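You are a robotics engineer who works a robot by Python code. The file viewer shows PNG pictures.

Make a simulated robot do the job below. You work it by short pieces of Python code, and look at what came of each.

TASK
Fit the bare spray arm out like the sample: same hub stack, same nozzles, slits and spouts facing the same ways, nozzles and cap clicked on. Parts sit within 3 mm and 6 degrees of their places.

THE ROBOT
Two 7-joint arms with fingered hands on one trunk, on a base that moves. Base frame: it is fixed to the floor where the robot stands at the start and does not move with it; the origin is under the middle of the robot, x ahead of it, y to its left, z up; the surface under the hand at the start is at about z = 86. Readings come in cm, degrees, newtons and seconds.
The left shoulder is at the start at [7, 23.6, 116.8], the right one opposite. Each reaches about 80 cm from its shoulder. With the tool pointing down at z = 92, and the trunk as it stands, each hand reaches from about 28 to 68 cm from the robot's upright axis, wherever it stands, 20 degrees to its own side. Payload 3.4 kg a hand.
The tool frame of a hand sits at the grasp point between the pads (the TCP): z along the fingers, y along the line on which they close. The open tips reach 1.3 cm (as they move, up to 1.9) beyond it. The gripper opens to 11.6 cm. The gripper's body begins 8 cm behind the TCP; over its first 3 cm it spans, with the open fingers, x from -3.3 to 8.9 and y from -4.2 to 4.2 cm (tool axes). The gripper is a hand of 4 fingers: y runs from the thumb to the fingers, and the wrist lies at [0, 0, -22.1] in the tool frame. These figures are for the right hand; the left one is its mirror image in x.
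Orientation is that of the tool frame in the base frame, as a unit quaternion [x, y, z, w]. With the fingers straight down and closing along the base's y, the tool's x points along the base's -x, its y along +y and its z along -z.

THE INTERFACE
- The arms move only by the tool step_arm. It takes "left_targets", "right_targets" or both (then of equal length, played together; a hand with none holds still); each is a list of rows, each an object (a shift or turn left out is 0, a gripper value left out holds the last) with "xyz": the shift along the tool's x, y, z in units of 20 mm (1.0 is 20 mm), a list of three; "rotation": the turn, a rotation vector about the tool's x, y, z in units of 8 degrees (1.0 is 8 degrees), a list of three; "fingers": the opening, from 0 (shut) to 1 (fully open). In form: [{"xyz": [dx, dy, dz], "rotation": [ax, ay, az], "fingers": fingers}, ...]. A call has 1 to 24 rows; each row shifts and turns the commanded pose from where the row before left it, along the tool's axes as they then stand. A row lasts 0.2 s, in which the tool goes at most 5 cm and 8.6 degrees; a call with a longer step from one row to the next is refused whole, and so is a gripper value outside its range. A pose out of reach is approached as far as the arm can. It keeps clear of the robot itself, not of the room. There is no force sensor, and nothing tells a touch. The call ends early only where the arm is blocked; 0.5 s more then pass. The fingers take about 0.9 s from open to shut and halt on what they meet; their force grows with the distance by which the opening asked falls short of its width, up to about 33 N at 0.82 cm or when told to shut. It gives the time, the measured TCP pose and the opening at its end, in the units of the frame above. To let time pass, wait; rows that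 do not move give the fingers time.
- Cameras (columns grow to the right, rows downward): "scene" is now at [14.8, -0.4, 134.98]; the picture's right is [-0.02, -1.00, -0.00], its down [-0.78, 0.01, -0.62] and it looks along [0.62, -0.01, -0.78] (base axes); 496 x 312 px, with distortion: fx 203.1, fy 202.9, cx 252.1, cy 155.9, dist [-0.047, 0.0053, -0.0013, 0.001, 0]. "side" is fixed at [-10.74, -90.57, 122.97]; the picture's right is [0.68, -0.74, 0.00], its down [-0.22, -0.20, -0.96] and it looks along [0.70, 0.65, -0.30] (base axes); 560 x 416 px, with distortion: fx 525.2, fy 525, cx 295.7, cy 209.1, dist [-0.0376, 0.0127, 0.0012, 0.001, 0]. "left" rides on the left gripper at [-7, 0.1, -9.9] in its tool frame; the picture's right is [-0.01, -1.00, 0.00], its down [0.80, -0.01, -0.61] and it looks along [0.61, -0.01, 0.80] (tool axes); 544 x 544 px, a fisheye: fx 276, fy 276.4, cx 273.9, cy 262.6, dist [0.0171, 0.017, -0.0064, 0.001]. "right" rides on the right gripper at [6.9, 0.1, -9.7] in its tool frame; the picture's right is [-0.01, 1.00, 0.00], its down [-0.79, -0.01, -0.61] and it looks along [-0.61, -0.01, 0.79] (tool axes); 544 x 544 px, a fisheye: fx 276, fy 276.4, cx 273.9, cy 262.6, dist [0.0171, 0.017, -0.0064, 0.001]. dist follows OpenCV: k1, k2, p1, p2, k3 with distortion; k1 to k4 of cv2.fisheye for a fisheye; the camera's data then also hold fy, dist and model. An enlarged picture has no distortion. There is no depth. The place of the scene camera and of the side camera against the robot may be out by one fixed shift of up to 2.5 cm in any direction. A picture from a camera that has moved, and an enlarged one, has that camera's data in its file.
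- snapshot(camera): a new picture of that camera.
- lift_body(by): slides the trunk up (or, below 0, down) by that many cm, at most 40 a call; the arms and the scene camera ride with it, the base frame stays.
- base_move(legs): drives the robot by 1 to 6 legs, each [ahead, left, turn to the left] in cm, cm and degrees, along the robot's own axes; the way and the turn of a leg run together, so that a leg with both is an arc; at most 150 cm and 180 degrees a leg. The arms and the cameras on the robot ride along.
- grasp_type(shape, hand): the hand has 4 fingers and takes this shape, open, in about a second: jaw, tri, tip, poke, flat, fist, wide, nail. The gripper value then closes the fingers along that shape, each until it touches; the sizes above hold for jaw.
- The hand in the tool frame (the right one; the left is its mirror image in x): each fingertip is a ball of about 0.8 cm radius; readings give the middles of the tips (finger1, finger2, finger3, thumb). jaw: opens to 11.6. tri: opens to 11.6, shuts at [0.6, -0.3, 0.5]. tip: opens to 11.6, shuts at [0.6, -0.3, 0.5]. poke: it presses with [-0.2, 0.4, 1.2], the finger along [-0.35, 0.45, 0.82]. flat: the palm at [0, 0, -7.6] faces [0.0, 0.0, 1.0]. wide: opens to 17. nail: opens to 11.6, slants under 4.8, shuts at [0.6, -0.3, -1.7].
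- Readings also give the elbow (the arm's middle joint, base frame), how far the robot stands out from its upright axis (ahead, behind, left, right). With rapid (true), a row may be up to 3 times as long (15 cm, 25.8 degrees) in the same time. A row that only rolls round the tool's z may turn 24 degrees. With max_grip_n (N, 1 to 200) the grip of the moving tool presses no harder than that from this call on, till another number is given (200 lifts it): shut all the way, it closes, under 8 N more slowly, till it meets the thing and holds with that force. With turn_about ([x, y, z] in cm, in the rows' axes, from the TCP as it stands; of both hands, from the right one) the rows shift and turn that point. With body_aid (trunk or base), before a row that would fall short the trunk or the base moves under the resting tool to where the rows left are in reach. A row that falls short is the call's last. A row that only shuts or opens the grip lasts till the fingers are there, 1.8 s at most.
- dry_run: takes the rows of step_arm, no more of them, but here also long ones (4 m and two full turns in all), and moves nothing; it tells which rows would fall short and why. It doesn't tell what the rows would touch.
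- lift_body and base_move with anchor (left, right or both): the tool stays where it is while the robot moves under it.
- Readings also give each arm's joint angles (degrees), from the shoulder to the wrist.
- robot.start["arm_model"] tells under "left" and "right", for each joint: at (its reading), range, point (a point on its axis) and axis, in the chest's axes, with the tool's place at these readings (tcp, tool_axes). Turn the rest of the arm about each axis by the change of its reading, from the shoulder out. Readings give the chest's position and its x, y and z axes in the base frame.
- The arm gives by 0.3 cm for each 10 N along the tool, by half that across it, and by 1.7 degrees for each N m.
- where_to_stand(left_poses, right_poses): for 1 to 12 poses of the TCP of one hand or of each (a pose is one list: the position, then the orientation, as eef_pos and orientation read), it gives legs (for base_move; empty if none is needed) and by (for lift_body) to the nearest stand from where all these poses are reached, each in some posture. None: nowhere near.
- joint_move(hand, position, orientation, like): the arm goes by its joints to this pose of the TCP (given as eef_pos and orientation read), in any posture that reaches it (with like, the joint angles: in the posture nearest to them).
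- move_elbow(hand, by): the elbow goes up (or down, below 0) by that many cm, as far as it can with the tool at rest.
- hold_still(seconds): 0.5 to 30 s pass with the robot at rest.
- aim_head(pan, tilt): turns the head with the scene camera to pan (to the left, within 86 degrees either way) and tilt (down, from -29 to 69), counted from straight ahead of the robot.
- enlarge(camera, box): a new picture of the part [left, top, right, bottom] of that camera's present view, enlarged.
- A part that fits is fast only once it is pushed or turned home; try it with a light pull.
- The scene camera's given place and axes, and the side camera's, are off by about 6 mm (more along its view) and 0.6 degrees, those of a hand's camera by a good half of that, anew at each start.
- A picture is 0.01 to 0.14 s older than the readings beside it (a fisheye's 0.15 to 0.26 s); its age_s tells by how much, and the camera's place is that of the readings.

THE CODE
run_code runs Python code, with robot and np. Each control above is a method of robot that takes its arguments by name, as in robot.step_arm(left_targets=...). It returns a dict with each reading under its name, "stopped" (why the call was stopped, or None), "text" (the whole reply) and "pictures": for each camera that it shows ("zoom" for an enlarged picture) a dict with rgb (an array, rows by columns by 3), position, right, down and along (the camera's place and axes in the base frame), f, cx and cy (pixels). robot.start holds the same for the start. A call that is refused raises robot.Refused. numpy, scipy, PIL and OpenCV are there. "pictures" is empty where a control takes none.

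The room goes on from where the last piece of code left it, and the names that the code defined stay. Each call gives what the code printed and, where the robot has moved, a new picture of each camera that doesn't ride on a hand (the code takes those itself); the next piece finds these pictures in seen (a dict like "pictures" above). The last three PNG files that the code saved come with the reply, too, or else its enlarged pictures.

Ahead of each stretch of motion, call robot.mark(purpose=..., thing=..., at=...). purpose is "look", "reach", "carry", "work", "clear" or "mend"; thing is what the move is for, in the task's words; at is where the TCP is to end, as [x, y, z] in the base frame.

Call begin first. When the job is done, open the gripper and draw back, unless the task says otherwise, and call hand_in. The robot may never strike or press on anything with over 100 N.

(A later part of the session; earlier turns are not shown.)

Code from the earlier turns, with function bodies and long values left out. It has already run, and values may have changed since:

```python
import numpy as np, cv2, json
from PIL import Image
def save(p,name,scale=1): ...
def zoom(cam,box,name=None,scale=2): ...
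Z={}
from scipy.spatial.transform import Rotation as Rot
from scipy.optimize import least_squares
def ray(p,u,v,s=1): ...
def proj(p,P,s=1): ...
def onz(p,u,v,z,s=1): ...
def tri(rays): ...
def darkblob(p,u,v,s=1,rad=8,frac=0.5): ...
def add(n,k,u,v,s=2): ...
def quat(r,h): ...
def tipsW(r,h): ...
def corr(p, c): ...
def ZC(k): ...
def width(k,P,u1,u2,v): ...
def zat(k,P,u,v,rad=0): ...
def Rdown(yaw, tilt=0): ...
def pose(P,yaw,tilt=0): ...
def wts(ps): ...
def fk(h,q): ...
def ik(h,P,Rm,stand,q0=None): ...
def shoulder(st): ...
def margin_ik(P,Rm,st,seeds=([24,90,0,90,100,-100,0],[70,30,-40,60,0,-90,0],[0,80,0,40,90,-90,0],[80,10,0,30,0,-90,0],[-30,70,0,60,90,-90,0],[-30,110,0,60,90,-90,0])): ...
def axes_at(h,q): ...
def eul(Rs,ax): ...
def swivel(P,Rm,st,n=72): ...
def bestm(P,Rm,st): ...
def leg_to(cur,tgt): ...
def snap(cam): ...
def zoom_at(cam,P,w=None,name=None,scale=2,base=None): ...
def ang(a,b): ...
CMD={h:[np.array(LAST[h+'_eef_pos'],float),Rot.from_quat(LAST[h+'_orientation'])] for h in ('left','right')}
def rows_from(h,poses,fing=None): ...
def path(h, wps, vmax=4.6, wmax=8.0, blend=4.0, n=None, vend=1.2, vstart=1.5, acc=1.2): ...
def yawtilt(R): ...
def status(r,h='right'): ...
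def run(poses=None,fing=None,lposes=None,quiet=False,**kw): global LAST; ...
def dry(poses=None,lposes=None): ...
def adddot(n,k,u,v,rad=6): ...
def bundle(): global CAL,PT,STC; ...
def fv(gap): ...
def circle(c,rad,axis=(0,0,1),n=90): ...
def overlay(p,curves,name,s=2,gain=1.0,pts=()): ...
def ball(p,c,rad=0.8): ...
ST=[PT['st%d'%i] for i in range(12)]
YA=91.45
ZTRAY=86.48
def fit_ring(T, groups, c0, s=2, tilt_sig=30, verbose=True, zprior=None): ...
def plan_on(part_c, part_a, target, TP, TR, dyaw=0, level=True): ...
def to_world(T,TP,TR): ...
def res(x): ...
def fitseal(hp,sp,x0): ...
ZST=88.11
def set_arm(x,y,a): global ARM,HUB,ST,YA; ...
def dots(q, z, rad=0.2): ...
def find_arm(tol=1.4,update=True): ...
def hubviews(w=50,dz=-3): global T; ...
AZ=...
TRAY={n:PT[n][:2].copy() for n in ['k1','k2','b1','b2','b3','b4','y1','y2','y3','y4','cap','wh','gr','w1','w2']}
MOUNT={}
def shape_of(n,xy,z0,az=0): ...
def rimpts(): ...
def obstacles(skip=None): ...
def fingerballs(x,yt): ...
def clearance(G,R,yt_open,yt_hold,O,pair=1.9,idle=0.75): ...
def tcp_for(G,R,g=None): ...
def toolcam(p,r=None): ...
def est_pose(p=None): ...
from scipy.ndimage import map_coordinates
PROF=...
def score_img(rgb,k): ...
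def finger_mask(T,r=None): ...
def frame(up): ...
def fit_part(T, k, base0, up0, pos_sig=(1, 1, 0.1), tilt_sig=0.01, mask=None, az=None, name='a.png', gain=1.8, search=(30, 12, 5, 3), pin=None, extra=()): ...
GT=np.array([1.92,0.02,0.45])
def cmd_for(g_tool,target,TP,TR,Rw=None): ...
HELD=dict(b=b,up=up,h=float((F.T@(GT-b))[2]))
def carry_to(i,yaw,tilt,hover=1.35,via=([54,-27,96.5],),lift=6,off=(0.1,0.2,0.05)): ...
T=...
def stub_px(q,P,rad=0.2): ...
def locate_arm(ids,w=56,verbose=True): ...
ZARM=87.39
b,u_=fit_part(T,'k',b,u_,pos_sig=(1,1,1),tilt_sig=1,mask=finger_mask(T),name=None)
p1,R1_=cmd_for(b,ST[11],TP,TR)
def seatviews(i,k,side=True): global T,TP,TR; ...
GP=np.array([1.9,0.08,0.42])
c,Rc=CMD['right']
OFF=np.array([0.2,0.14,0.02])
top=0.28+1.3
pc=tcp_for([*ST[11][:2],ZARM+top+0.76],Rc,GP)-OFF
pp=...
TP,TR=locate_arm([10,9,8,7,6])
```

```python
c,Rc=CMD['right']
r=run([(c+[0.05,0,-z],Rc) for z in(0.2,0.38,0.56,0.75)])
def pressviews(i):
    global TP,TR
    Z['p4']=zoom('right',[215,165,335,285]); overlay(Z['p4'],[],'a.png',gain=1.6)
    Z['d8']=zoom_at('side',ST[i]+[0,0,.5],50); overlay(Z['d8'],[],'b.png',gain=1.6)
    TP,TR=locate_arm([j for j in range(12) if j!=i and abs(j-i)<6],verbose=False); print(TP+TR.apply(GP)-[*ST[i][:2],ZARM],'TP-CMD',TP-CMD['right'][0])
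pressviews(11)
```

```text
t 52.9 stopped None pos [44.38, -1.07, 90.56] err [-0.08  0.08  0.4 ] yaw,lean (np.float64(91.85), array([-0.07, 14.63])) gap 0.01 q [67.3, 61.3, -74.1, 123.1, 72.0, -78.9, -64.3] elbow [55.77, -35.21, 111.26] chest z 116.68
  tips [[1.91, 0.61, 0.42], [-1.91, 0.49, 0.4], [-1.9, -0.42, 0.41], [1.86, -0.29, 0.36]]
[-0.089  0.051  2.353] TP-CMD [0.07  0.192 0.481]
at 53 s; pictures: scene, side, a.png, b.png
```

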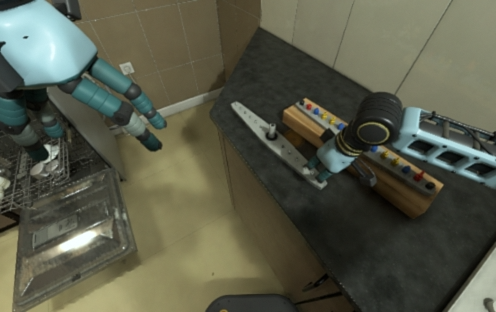

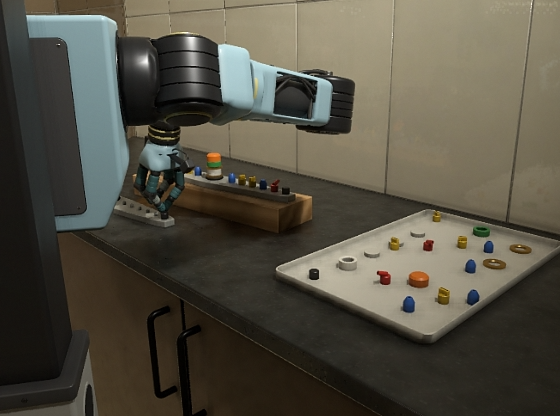

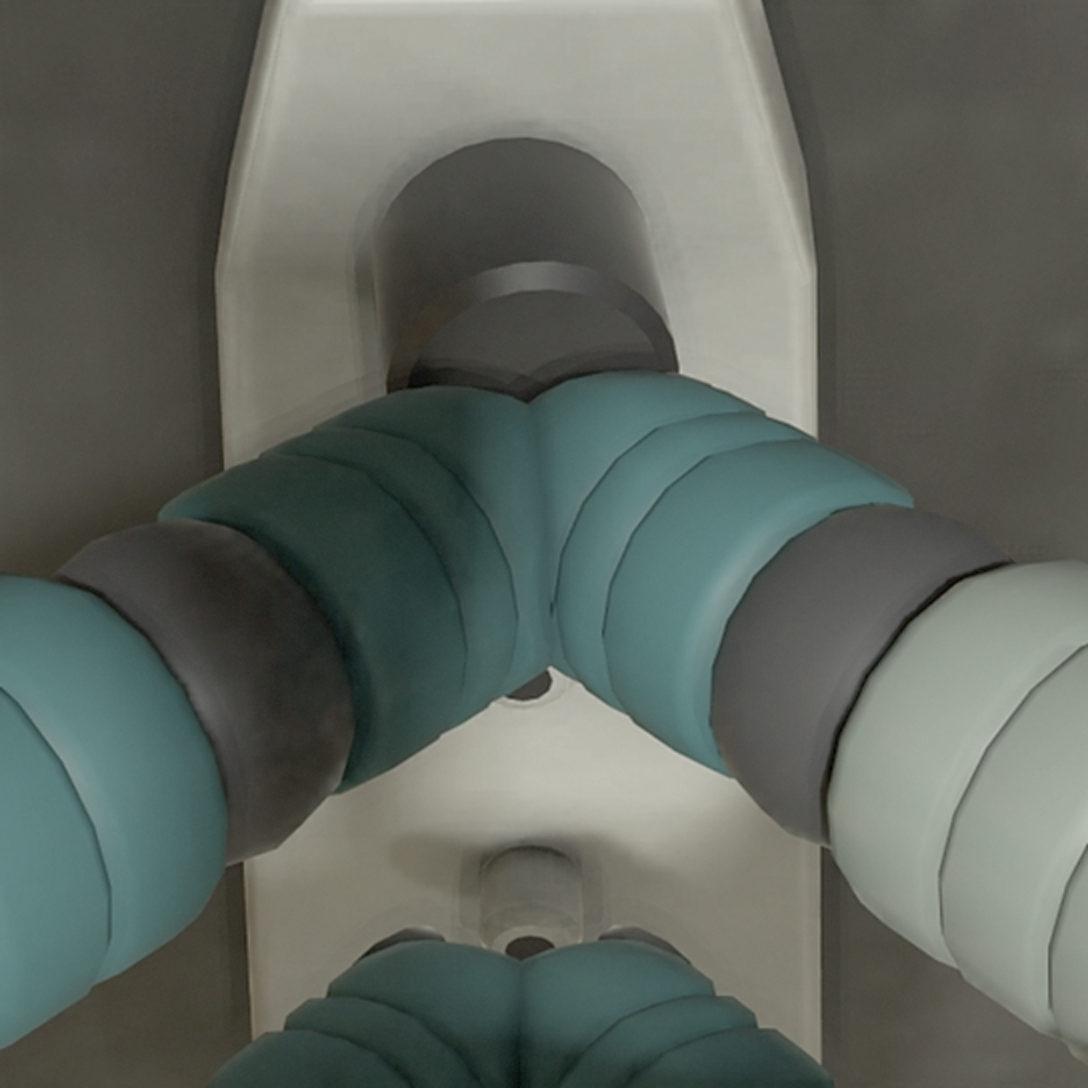

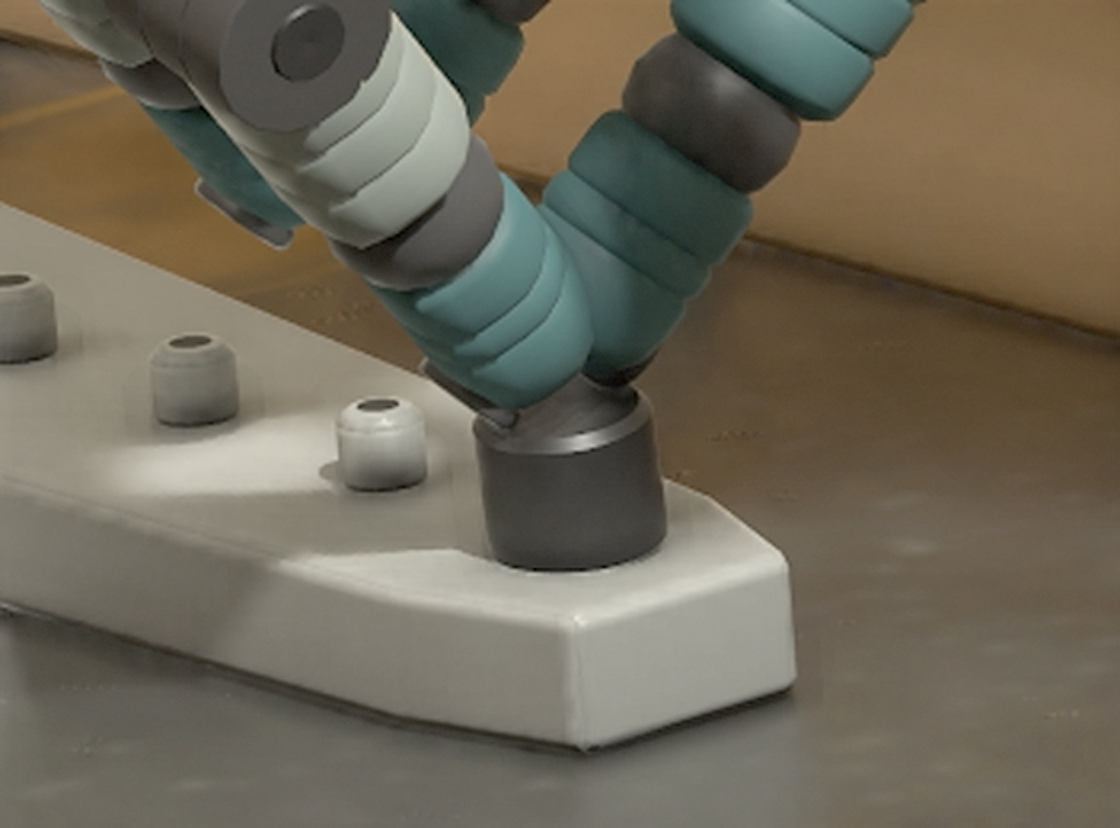

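```python
c,Rc=CMD['right']
r=run([(c+[0,0,0.4],Rc),(c+[0.04,0.15,0.7],Rc),(c+[0.1,0.3,0.6],Rc),(c+[0.1,0.3,0.3],Rc),(c+[0.1,0.3,0.0],Rc),(c+[0.1,0.3,-0.2],Rc),(c+[0.1,0.3,-0.4],Rc)])
pressviews(11)
```

```text
t 54.6 stopped None pos [44.61, -0.64, 90.45] err [0.05 0.21 0.69] yaw,lean (np.float64(91.86), array([ 0.01, 14.86])) gap 0.01 q [67.2, 60.6, -74.0, 122.1, 71.8, -78.9, -64.8] elbow [55.55, -34.77, 111.47] chest z 116.7
  tips [[1.91, 0.61, 0.42], [-1.91, 0.49, 0.4], [-1.9, -0.42, 0.41], [1.86, -0.29, 0.36]]
[0.061 0.386 2.213] TP-CMD [0.118 0.226 0.742]
at 55 s; pictures: scene, side, a.png, b.png
```

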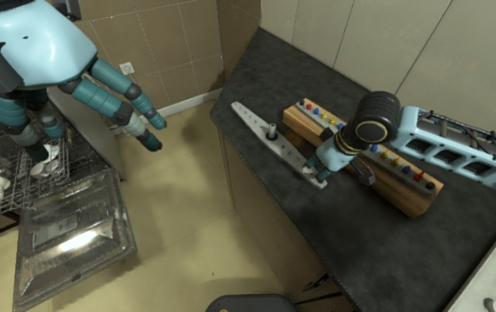

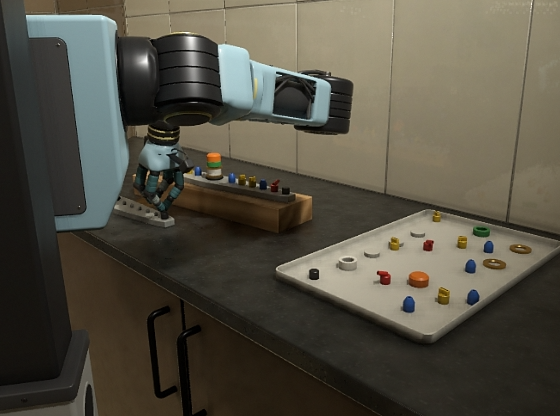

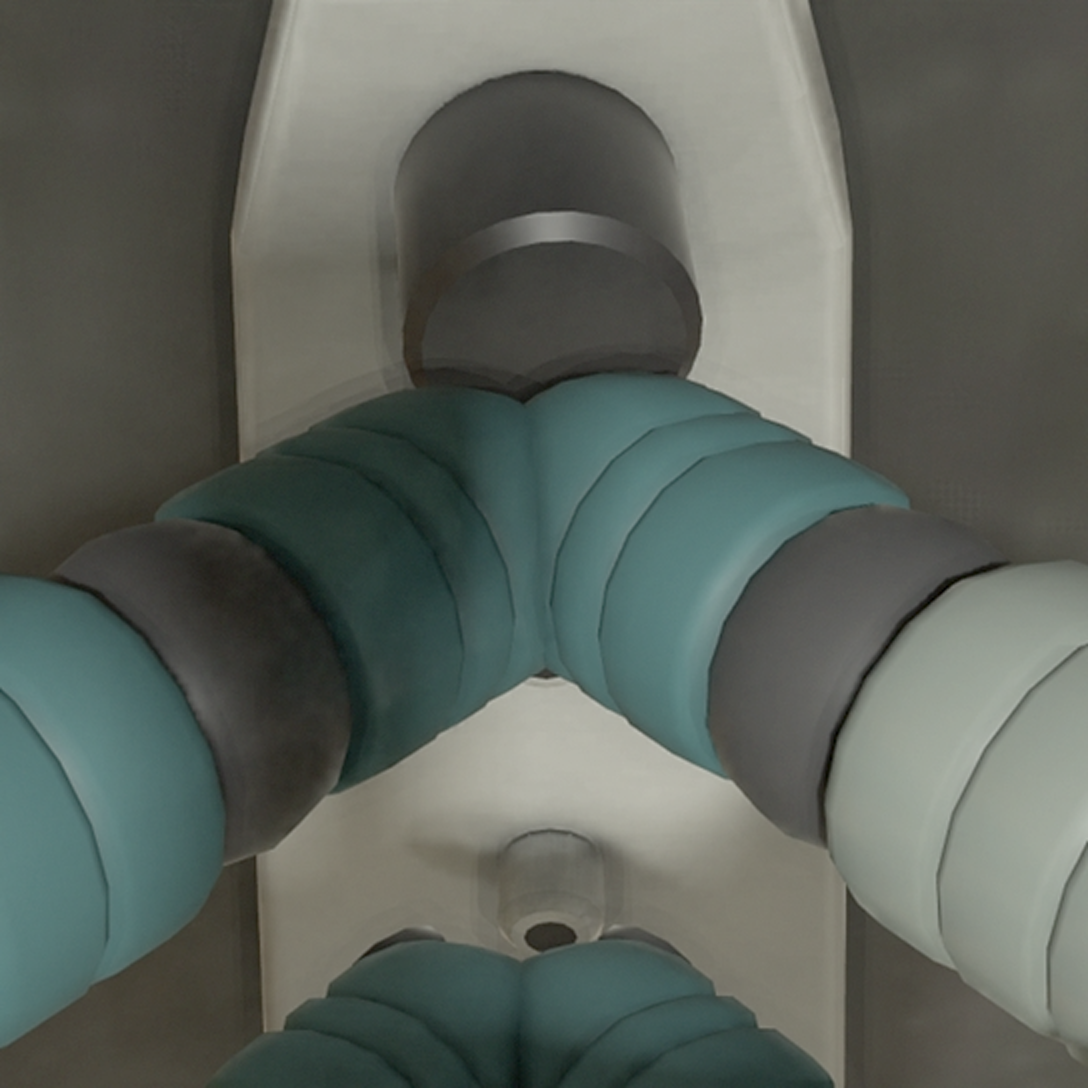

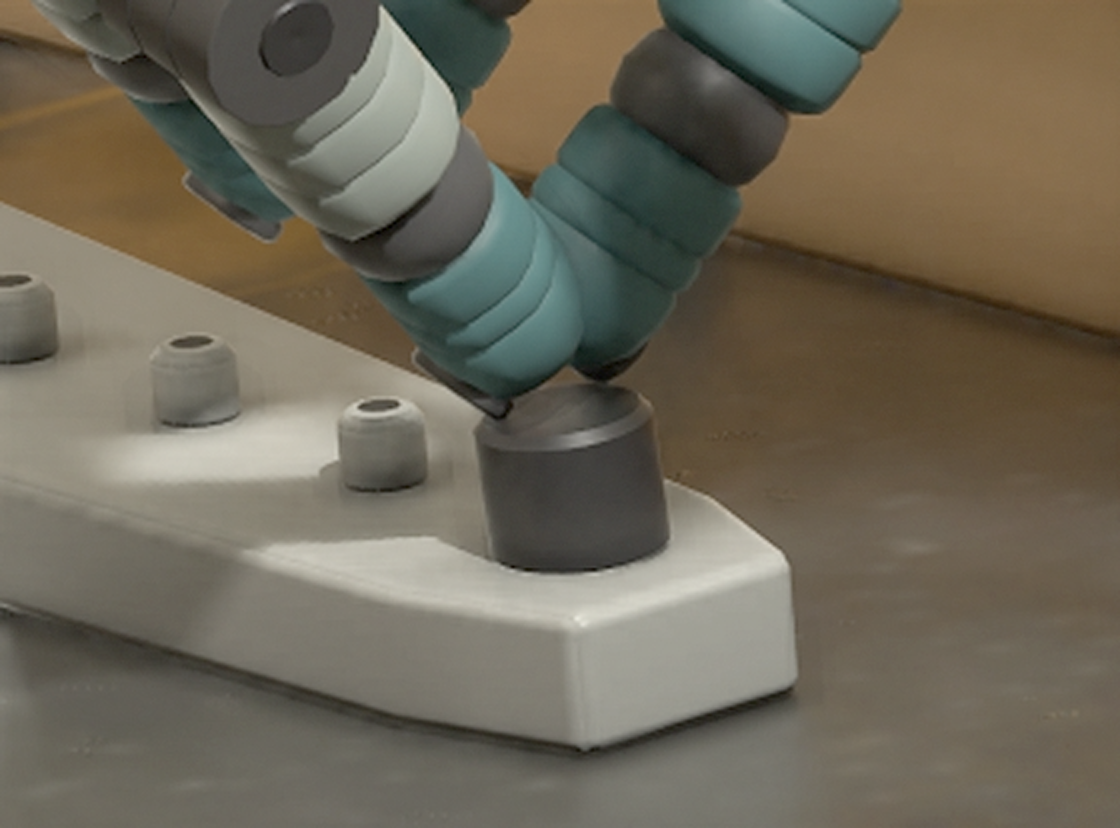

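```python
robot.mark(purpose='work',thing='black nozzle, light pull to try the click',at=[44.4,-1.0,89.5])
c,Rc=CMD['right']; OFF=np.array([0.14,0.17,0.07])
pg=tcp_for([*ST[11][:2],ZARM+1.03],Rc,GT)-OFF
r=run([(c+[0,0,0.5],Rc),(c+[0,-0.05,0.95],Rc),(c+[0,-0.2,1.0],Rc),(pg+[0,0,1.35],Rc),(pg+[0,0,0.8],Rc),(pg+[0,0,0.3],Rc),(pg,Rc)],[None,None,fv(1.4),fv(2.2),fv(2.2),fv(2.2),fv(2.2)])
Z['d8']=zoom_at('side',ST[11]+[0,0,.0],50); overlay(Z['d8'],[],'a.png',gain=1.6)
r=run([(pg,Rc)],0.0,max_grip_n=6)
r=run([(pg+[0,0,0.15],Rc),(pg+[0,0,0.3],Rc)])
Z['d9']=zoom_at('side',ST[11]+[0,0,.0],50); overlay(Z['d9'],[],'b.png',gain=1.6)
Z['p4']=zoom('right',[215,165,335,285]); overlay(Z['p4'],[],'c.png',gain=1.6)
```

```text
t 56.4 stopped None pos [44.47, -1.08, 89.41] err [0.06 0.09 0.13] yaw,lean (np.float64(91.82), array([-0.31, 14.86])) gap 2.08 q [65.8, 61.3, -74.5, 123.0, 70.4, -77.7, -64.3] elbow [55.42, -35.29, 111.17] chest z 116.7
  tips [[1.92, 1.9, 0.52], [-1.88, 1.9, 0.53], [-1.86, -1.91, 0.57], [1.79, -1.91, 0.53]]
t 57.7 stopped None pos [44.48, -1.07, 89.38] err [0.07 0.1  0.1 ] yaw,lean (np.float64(91.82), array([-0.31, 14.86])) gap 0.68 q [65.7, 61.3, -74.5, 123.0, 70.4, -77.6, -64.3] elbow [55.42, -35.29, 111.17] chest z 116.7
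  tips [[1.97, 1.46, 0.44], [-1.96, 0.69, 0.41], [-1.88, -0.52, 0.44], [1.77, -1.28, 0.48]]
t 58.5 stopped None pos [44.56, -1.04, 89.58] err [ 0.15  0.13 -0.  ] yaw,lean (np.float64(91.82), array([-0.31, 14.86])) gap 0.68 q [65.9, 61.4, -74.4, 123.1, 70.6, -77.8, -64.3] elbow [55.42, -35.29, 111.17] chest z 116.7
  tips [[1.9, 1.33, 0.54], [-1.96, 0.69, 0.41], [-1.88, -0.52, 0.44], [1.79, -1.27, 0.42]]
at 59 s; pictures: scene, side, a.png, b.png, c.png
```

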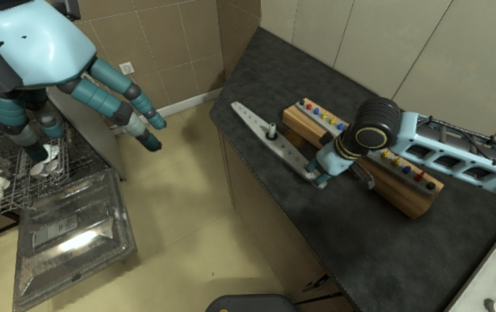

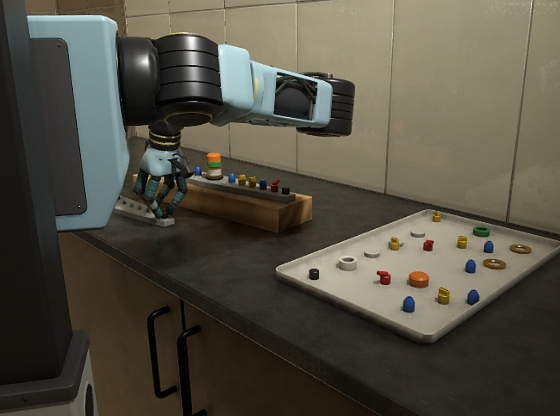

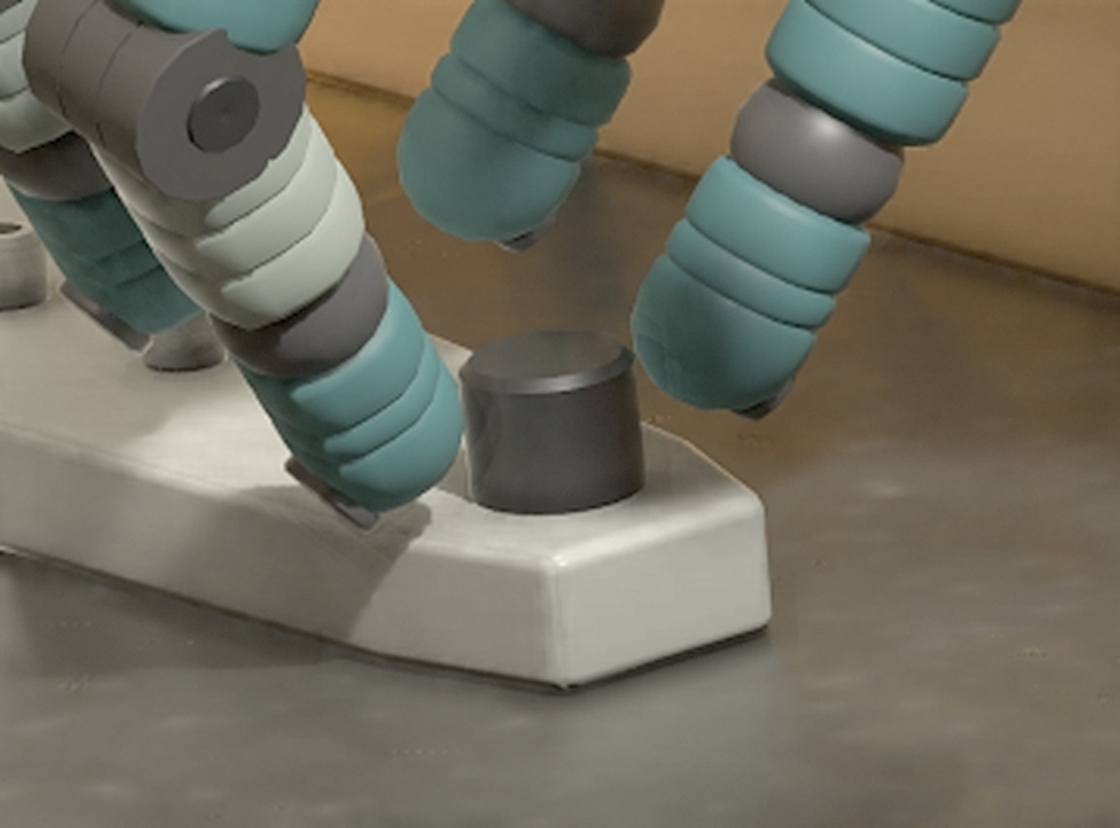

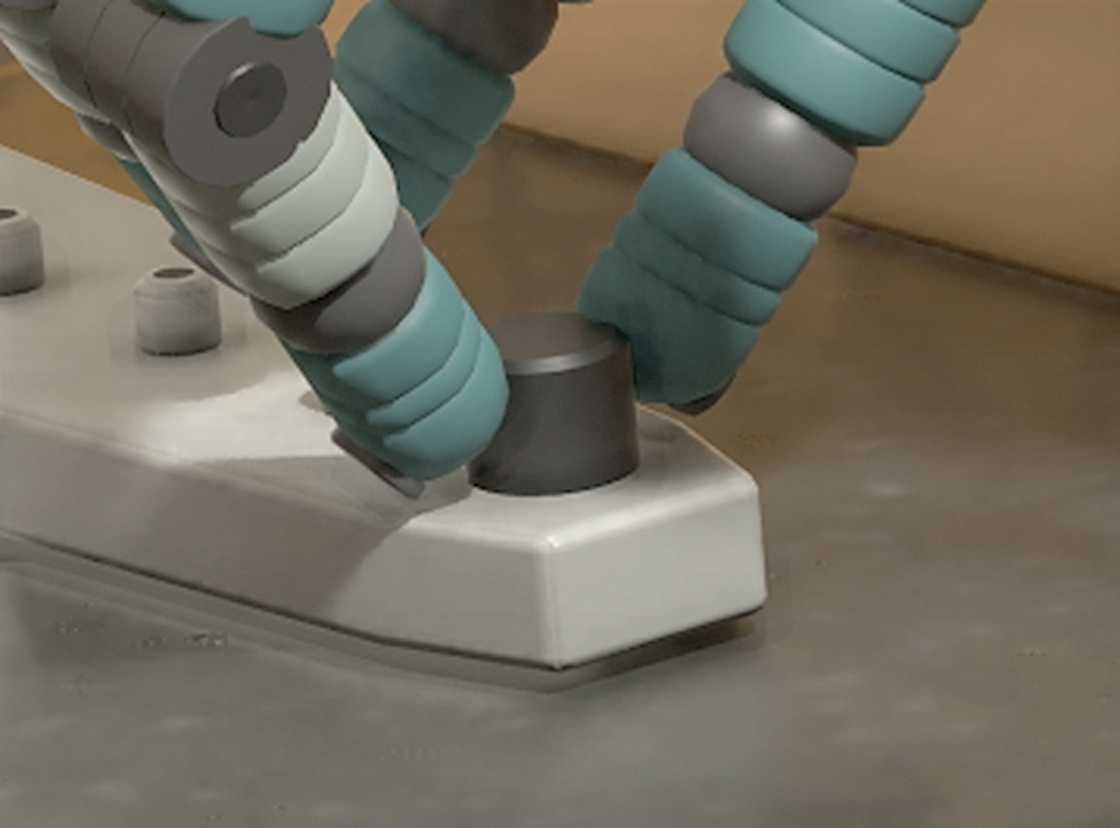

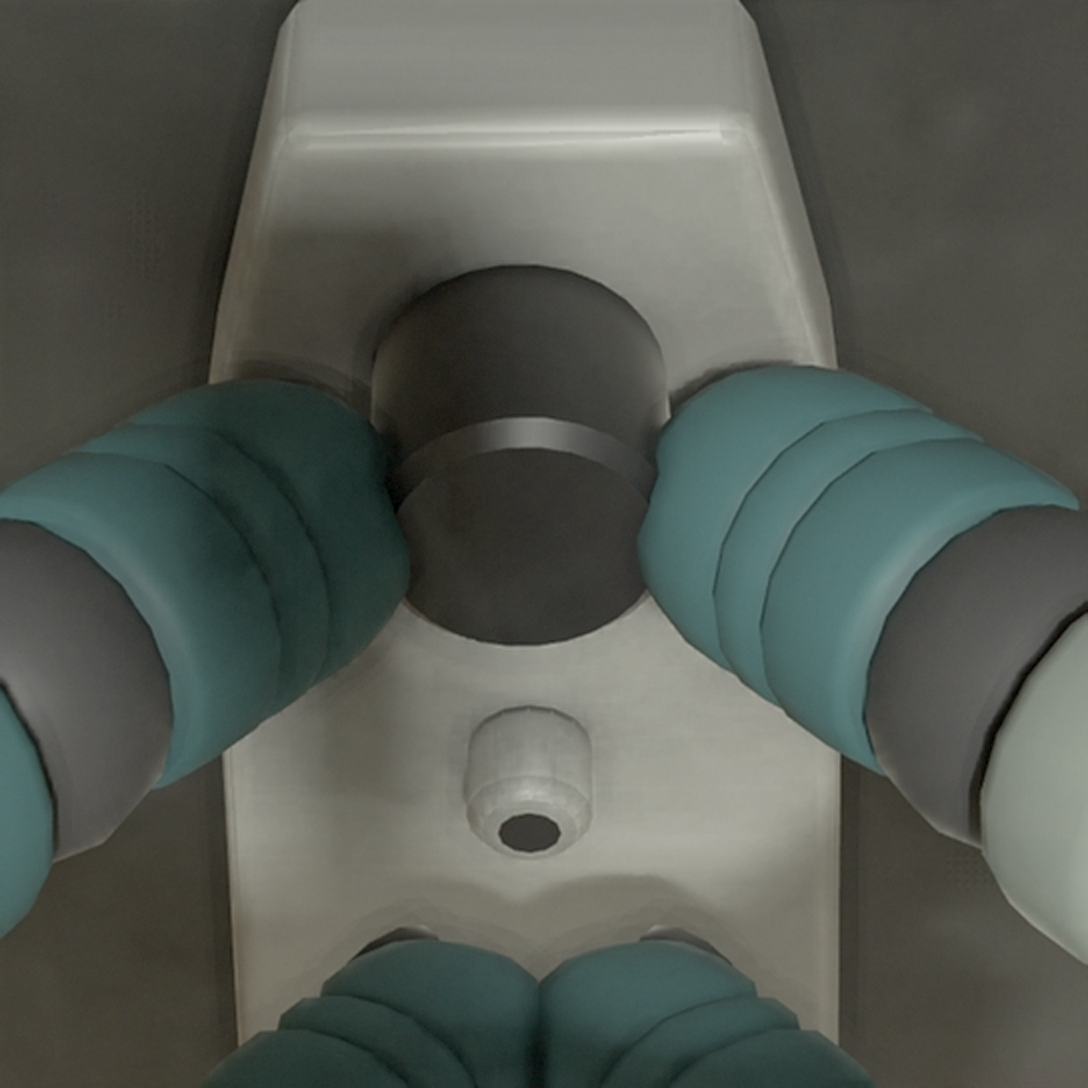

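```python
robot.mark(purpose='clear',thing='black nozzle',at=[44.4,-1.0,93])
c,Rc=CMD['right']
MOUNT[11]='k2'; del TRAY['k2']
def own(n,xy,z0,az): return shape_of(n,xy,z0,az)[1:]
for tilt in(10,15):
  for psi in(130,135,140,145,150,54,47,40):
    dy=(YA-90)-AZ['r2']
    print(tilt,psi,round(psi-dy),'pick',clearance([*TRAY['r2'],ZTRAY+1.12],Rdown(psi-dy,tilt),1.9,1.5,obstacles('r2')),'own',clearance([*TRAY['r2'],ZTRAY+1.12],Rdown(psi-dy,tilt),1.9,1.4,own('r2',TRAY['r2'],ZTRAY,AZ['r2'])),
      'place',clearance([*ST[10][:2],ZARM+1.0],Rdown(psi,tilt),1.85,1.4,obstacles(10)))
```

```text
10 130 14 pick (1.11, 'y3') own (-0.26, 'r2') place (0.57, 'st9')
10 135 19 pick (1.21, 'ped') own (-0.16, 'r2') place (0.54, 'k2')
10 140 24 pick (1.22, 'y2') own (-0.08, 'r2') place (0.36, 'k2')
10 145 29 pick (1.09, 'y2') own (-0.01, 'r2') place (0.17, 'k2')
10 150 34 pick (1.02, 'y2') own (0.06, 'r2') place (-0.01, 'k2')
10 54 -62 pick (0.82, 'y3') own (-0.26, 'r2') place (0.57, 'st9')
10 47 -69 pick (0.76, 'y3') own (-0.12, 'r2') place (0.47, 'k2')
10 40 -76 pick (0.83, 'y3') own (-0.02, 'r2') place (0.21, 'k2')
15 130 14 pick (1.26, 'ped') own (-0.26, 'r2') place (0.65, 'k2')
15 135 19 pick (1.24, 'y2') own (-0.16, 'r2') place (0.49, 'k2')
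15 140 24 pick (1.1, 'y2') own (-0.08, 'r2') place (0.31, 'k2')
15 145 29 pick (1.0, 'y2') own (-0.01, 'r2') place (0.12, 'k2')
15 150 34 pick (0.97, 'y2') own (0.06, 'r2') place (-0.06, 'k2')
15 54 -62 pick (0.92, 'y3') own (-0.26, 'r2') place (0.65, 'k2')
15 47 -69 pick (0.93, 'y3') own (-0.12, 'r2') place (0.42, 'k2')
15 40 -76 pick (1.03, 'y3') own (-0.02, 'r2') place (0.16, 'k2')
at 59 s; pictures: none, as the robot has not moved
```

```python
def release_rows(gap=2.2,drop=0.28):
    c,Rc=CMD['right']; c=c-[0,0,drop]
    return [(c,Rc),(c,Rc),(c,Rc),(c+[0,0,0.2],Rc)],[None,fv(gap-.3),fv(gap),fv(gap)]
def goto_part(n,yaw,tilt,h=1.12,hover=3.2,gap=2.4,pre=None,via=([54,-27,97],),off=(0.1,0.2,0.12),lift=6,g=None,go=True):
    pre=pre or ([],[]); keep=list(CMD['right'])
    if pre[0]: CMD['right']=[pre[0][-1][0],pre[0][-1][1]]
    c,Rc=CMD['right']; R=Rdown(yaw,tilt); tgt=tcp_for([*TRAY[n],ZTRAY+h+hover],R,g)-np.array(off)
    d=np.array(via[-1],float)-tgt; d[2]=0; d/=np.linalg.norm(d)
    y0=yawtilt(Rc)[0]; t0=np.degrees(np.arccos(np.clip(-Rc.apply([0,0,1])[2],-1,1)))
    P=[c+[0,0,lift]]+[np.array(v,float) for v in via]+[tgt+2*d+[0,0,3.0]]
    L=np.r_[0,np.cumsum(np.linalg.norm(np.diff(P,axis=0),axis=1))]; L/=L[-1]
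    pp=path('right',[(P[0],Rc)]+[(p,Rdown(y0+(yaw-y0)*l,t0+(tilt-t0)*l)) for p,l in zip(P[1:],L[1:])]+[(tgt,R)],vstart=0.8,vend=0.9,acc=1.0,blend=4)
    CMD['right']=keep
    fg=pre[1]+[None]*3+[fv(gap)]*(len(pp)-3); pp=pre[0]+pp
    d=robot.dry_run(right_targets=rows_from('right',pp[::-1][::int(np.ceil(len(pp)/24))][::-1]))
    if 'every row' not in d['text']: print(d['text']); return False
    if not go: print('ok',len(pp)); return True
    if pre[0] and len(pp)>24:
        k=len(pre[0]); run(pp[:k],fg[:k],quiet=True); pp=pp[k:]; fg=fg[k:]
    robot.mark(purpose='reach',thing=NAME[n[0] if n not in NAME else n],at=[float(x) for x in tgt-[0,0,hover]])
    run(pp,fg); return True
NAME=dict(k='black nozzle',r='red spout nozzle',b='blue nozzle',y='yellow slit nozzle',w='brass washer',wh='white sleeve',gr='green ring',cap='orange cap')
pre=release_rows(); run(*pre,quiet=True)
if goto_part('r2',27,10):
    Z['p1']=zoom('right',[215,130,335,250]); overlay(Z['p1'],[],'a.png',gain=1.5)
    find_arm()
    Z['d8']=zoom_at('side',ST[11]+[0,0,.0],50); overlay(Z['d8'],[],'b.png',gain=1.6)
```

```text
right hand would fall short: row 8 (row 8: joint 4 at its end (1 is at the shoulder); short by 2.2 cm and 3.0 degrees; another posture of the arm reaches the last pose; with body_aid the robot looks for a place from which the rows are in reach)
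right fingertips at the last pose, as now bent (base frame): [[66.4, -47.4, 90.8], [69.7, -45.7, 91.5], [71.4, -49.0, 91.4], [68.2, -50.7, 90.8]]
at 60 s; pictures: scene, side
```

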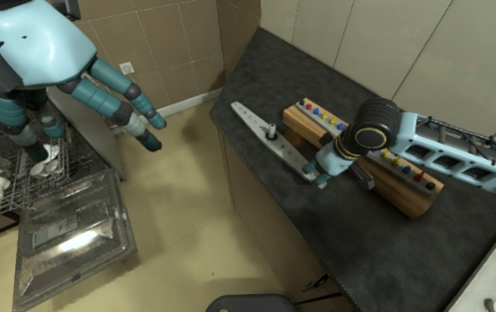

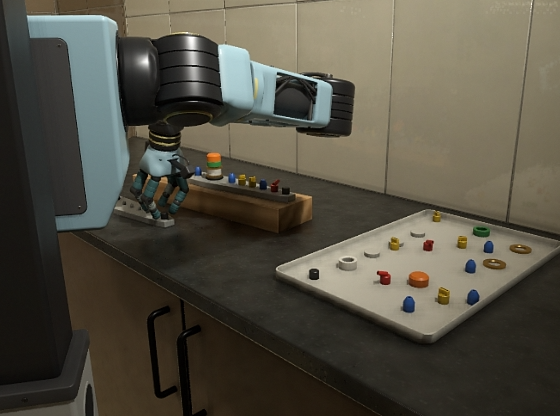

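```python
VIA=([58.5,-24,98],)
if goto_part('r2',27,10,via=VIA):
    Z['p1']=zoom('right',[215,130,335,250]); overlay(Z['p1'],[],'a.png',gain=1.5)
    find_arm()
    Z['d8']=zoom_at('side',ST[11]+[0,0,.0],50); overlay(Z['d8'],[],'b.png',gain=1.6); overlay(Z['p1'],[],'a.png',gain=1.5)
```

```text
t 64.9 stopped None pos [68.69, -48.19, 91.49] err [-0.14  0.16  0.03] yaw,lean (np.float64(27.09), array([9.15, 4.43])) gap 2.43 q [73.3, 134.2, -92.0, 105.4, 97.6, -63.3, -90.2] elbow [37.55, -60.62, 121.6] chest z 116.91
  tips [[1.83, 2.04, 0.48], [-1.93, 2.02, 0.37], [-1.84, -1.99, 0.54], [1.8, -1.96, 0.48]]
arm [43.849 17.646  1.834] from stubs [0, 1, 2, 3, 4, 5, 6, 7, 8, 9, 10] median res 0.012
at 65 s; pictures: scene, side, b.png, a.png
```

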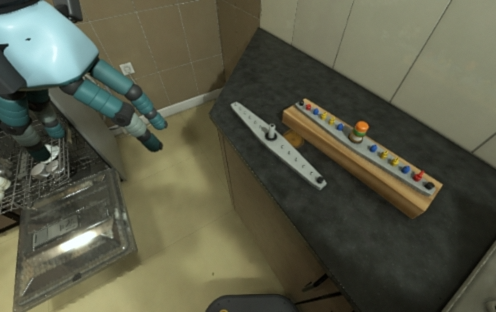

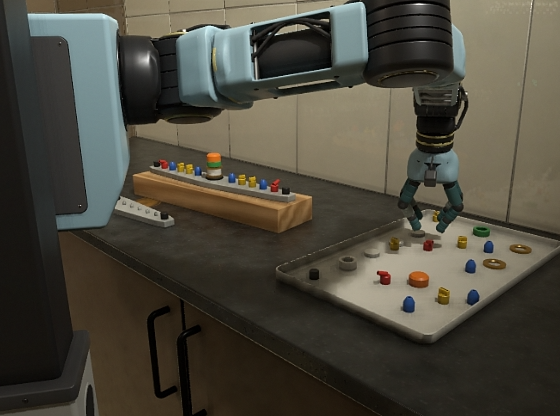

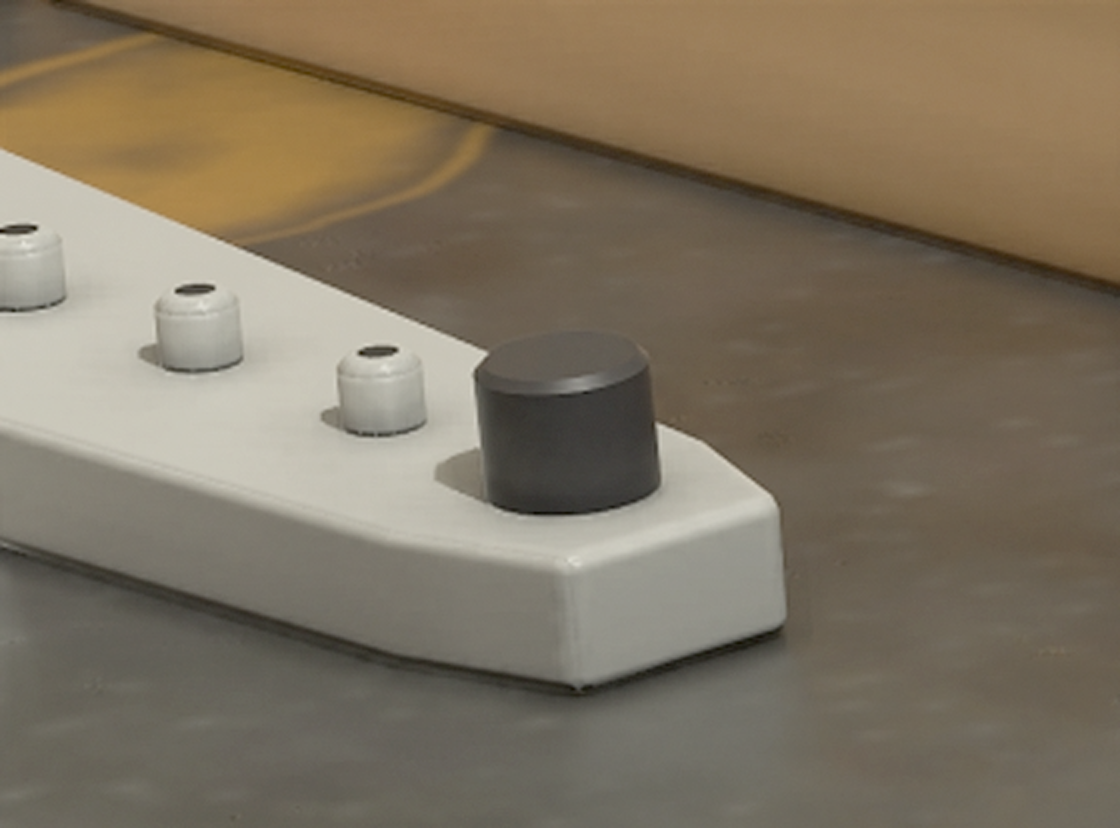

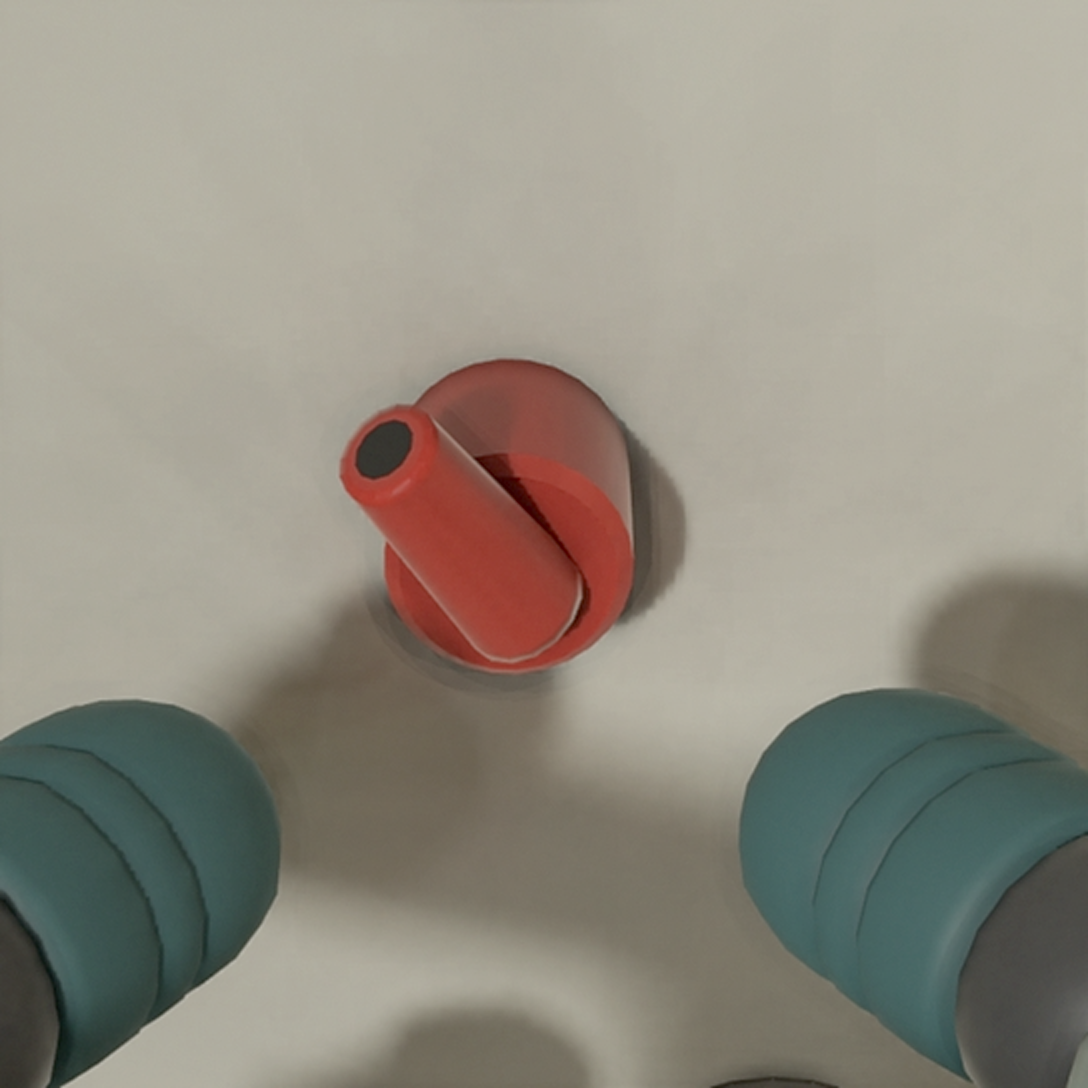

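```python
def turned(prof,n=96,step=0.08):
    prof=np.array(prof); hs=np.unique(np.r_[prof[:,1],np.arange(prof[0,1],prof[-1,1],step)]); rs=np.interp(hs,prof[:,1],prof[:,0]); th=np.linspace(0,2*np.pi,n,endpoint=False)
    return np.array([[r_*np.cos(t),r_*np.sin(t),h] for r_,h in zip(rs,hs) for t in th])
DIM=dict(sp=[1.38,1.92,25.0,1.95,0.385,0.33],bl=[0.75,0.3,2.0,0.1])
def model(k):
    parts=[turned(PROF[k])]
    if k=='r':
        tx,tz,el,L,r0,r1=DIM['sp']; e=np.radians(el); S=turned([(r0,-L),(r1,-0.06),(r1-0.06,0)],48,0.2)
        P=np.array([tx,0,tz])+np.outer(S[:,2],[np.cos(e),0,np.sin(e)])+np.outer(S[:,0],[-np.sin(e),0,np.cos(e)])+np.outer(S[:,1],[0,1,0]); P[:,2]=np.maximum(P[:,2],1.1); parts.append(P)
    if k=='y':
        a,b_,h,c=DIM['bl']; th=np.linspace(0,2*np.pi,16,endpoint=False); ph=np.linspace(-1.2,1.57,7)
        sph=np.array([[np.cos(t)*np.cos(p),np.sin(t)*np.cos(p),np.sin(p)] for t in th for p in ph])*c
        parts.append(np.concatenate([sph+[sx*(a-c),sy*(b_-c),z] for sx in(-1,1) for sy in(-1,1) for z in(1.28,h-c)]))
    return parts
def fit2(T,k,base0,up0,az0=0,pos_sig=(1,1,1),tilt_sig=0.01,mask=None,name='a.png',gain=1.6,search=(25,12,5,3),pin=None,az_sig=30,verbose=True,hmin=-1):
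    # az: angle of spout or blade about the part's axis, from the tool's x (counter-clockwise seen from above)
    parts=model(k); F0=frame(up0); sc_=cv2.GaussianBlur(score_img(T['rgb'],k),(0,0),0.8); H,W=sc_.shape
    if k not in('r','y'): az_sig=0.01
    def rot(x): return F0@(Rot.from_rotvec(np.radians([x[3],x[4],0]))*Rot.from_euler('z',az0+x[5],degrees=True)).as_matrix()
    def place(x,M): return np.array(base0)+F0@x[:3]+M@rot(x).T
    x=np.zeros(6)
    for L in search:
        Q=[];N=[]; uvs=[proj(T,place(x,M)) for M in parts]; hs=[cv2.convexHull(uv.astype(np.float32),returnPoints=False)[:,0] for uv in uvs]
        for pi,(M,uv,hull) in enumerate(zip(parts,uvs,hs)):
            cen=uv.mean(0); oth=[uvs[j][hs[j]].astype(np.float32) for j in range(len(parts)) if j!=pi]
            for a,b in zip(hull,np.roll(hull,-1)):
                d=uv[b]-uv[a]; l=np.linalg.norm(d)
                if l<0.3: continue
                n=np.array([d[1],-d[0]])/l; n*=np.sign(n@(uv[a]-cen)); m=max(1,int(l/3))
                for f in (np.arange(m)+.5)/m:
                    p=uv[a]+f*d
                    if any(cv2.pointPolygonTest(o,(float(p[0]),float(p[1])),True)>-2-L/3 for o in oth): continue
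                    Q.append(M[a]*(1-f)+M[b]*f); N.append(n)
        Q=np.array(Q);N=np.array(N)
        u0=proj(T,place(x,Q)); ts=np.arange(-L,L+.01,0.25); S=u0[:,None]+ts[None,:,None]*N[:,None]
        v=map_coordinates(sc_,[S[...,1],S[...,0]],order=1,mode='nearest'); g=(v[:,:-4]-v[:,4:]); tt=ts[2:-2]
        j=g.argmax(1); gm=g.max(1); wv=np.clip(g-0.6*gm[:,None],0,None)*(abs(tt[None]-tt[j][:,None])<2); te=(wv*tt).sum(1)/np.maximum(wv.sum(1),1e-9)
        E=u0+te[:,None]*N; ok=(gm>0.25*np.percentile(gm,75))&(E[:,0]>2)&(E[:,0]<W-3)&(E[:,1]>2)&(E[:,1]<H-3)&(Q[:,2]>hmin)
        if mask is not None: ok&=map_coordinates(mask,[u0[:,1],u0[:,0]],order=0,mode='nearest')==0
        def res(x):
            r=[((proj(T,place(x,Q[ok]))-E[ok])*N[ok]).sum(1)/max(0.7,L/10),3*x[:3]/np.array(pos_sig),3*x[3:5]/tilt_sig,[3*x[5]/az_sig]]
            if pin is not None: r.append(3*(place(x,np.array([[0,0,pin[1]]]))[0]-pin[0])/np.array(pin[2]))
            return np.concatenate(r)
        n0=ok.sum()
        def rho(z):
            t=1+z; o=np.stack([2*(t**.5-1),t**-.5,-.5*t**-1.5]); o[:,n0:]=np.stack([z[n0:],np.ones(len(z)-n0),np.zeros(len(z)-n0)]); return o
        x=least_squares(res,x,loss=rho).x
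    base=place(x,np.zeros((1,3)))[0]; Rm=rot(x); e=((proj(T,place(x,Q[ok]))-E[ok])*N[ok]).sum(1)
    if verbose: print(k,'base',base,'shift',x[:3],'tilt',x[3:5],'az',round(az0+x[5],1),'n',ok.sum(),'med|e|',round(np.median(abs(e)),2))
    if name:
        cv=[(circle(base+Rm[:,2]*h,r_,Rm[:,2]),(255,0,255)) for r_,h in PROF[k]]
        for M in parts[1:]:
            P=place(x,M); hl=cv2.convexHull(proj(T,P).astype(np.float32),returnPoints=False)[:,0]; cv.append((P[np.r_[hl,hl[0]]],(0,255,255)))
        if k=='y': cv.append((place(x,np.array([[-.62,0,2.02],[.62,0,2.02]])),(255,255,255)))
        overlay(T,cv,name,gain=gain,pts=[(place(x,np.array([[DIM['sp'][0],0,DIM['sp'][1]]]))[0],(255,255,255))] if k=='r' else [(base+Rm[:,2]*1.92,(255,255,255))] if k=='b' else [])
        im=np.array(Image.open(name))
        for u,v in E[ok]: cv2.circle(im,(int(round(2*u+.5)),int(round(2*v+.5))),1,(0,255,0),-1)
        Image.fromarray(im).save(name)
    return dict(b=base,up=Rm[:,2],dir=Rm[:,0],az=az0+x[5],err=float(np.mean(np.minimum(abs(e),2))),k=k)
def az_tool(azw,TR,up):
    d=frame(up).T@TR.inv().apply([np.cos(np.radians(azw)),np.sin(np.radians(azw)),0]); return np.degrees(np.arctan2(d[1],d[0]))
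def az_world(f,TR):
    d=TR.apply(f['dir']); return np.degrees(np.arctan2(d[1],d[0]))
PROF['r']=PROF['y']=[(0.8,0.02),(0.8,1.1),(0.7,1.2)]
TP,TR=est_pose(); T=toolcam(Z['p1']); up=TR.inv().apply([0,0,1]); b0=TR.inv().apply(np.array([*TRAY['r2'],ZTRAY])-TP)
f=fit2(T,'r',b0,up,az_tool(AZ['r2'],TR,up),mask=finger_mask(T)); print(TP+TR.apply(f['b']),az_world(f,TR),TP-CMD['right'][0])
# same model on the sample's right spout
q=ZC('r2'); g=fit2(q,'r',np.array([61.11,-17.26,92.41]),[0,0,1],5,pos_sig=(1,1,.1),name='b.png')
```

```text
r base [ 2.471 -0.025  4.456] shift [-0.037  0.054  0.214] tilt [-0.  0.] az 28.4 n 107 med|e| 0.57
[ 67.367 -48.989  86.694] -124.61267904378896 [-0.022  0.147  0.06 ]
r base [ 61.157 -17.341  92.434] shift [ 0.047 -0.081  0.024] tilt [-0. -0.] az 5.5 n 132 med|e| 0.45
at 65 s; pictures: a.png, b.png
```

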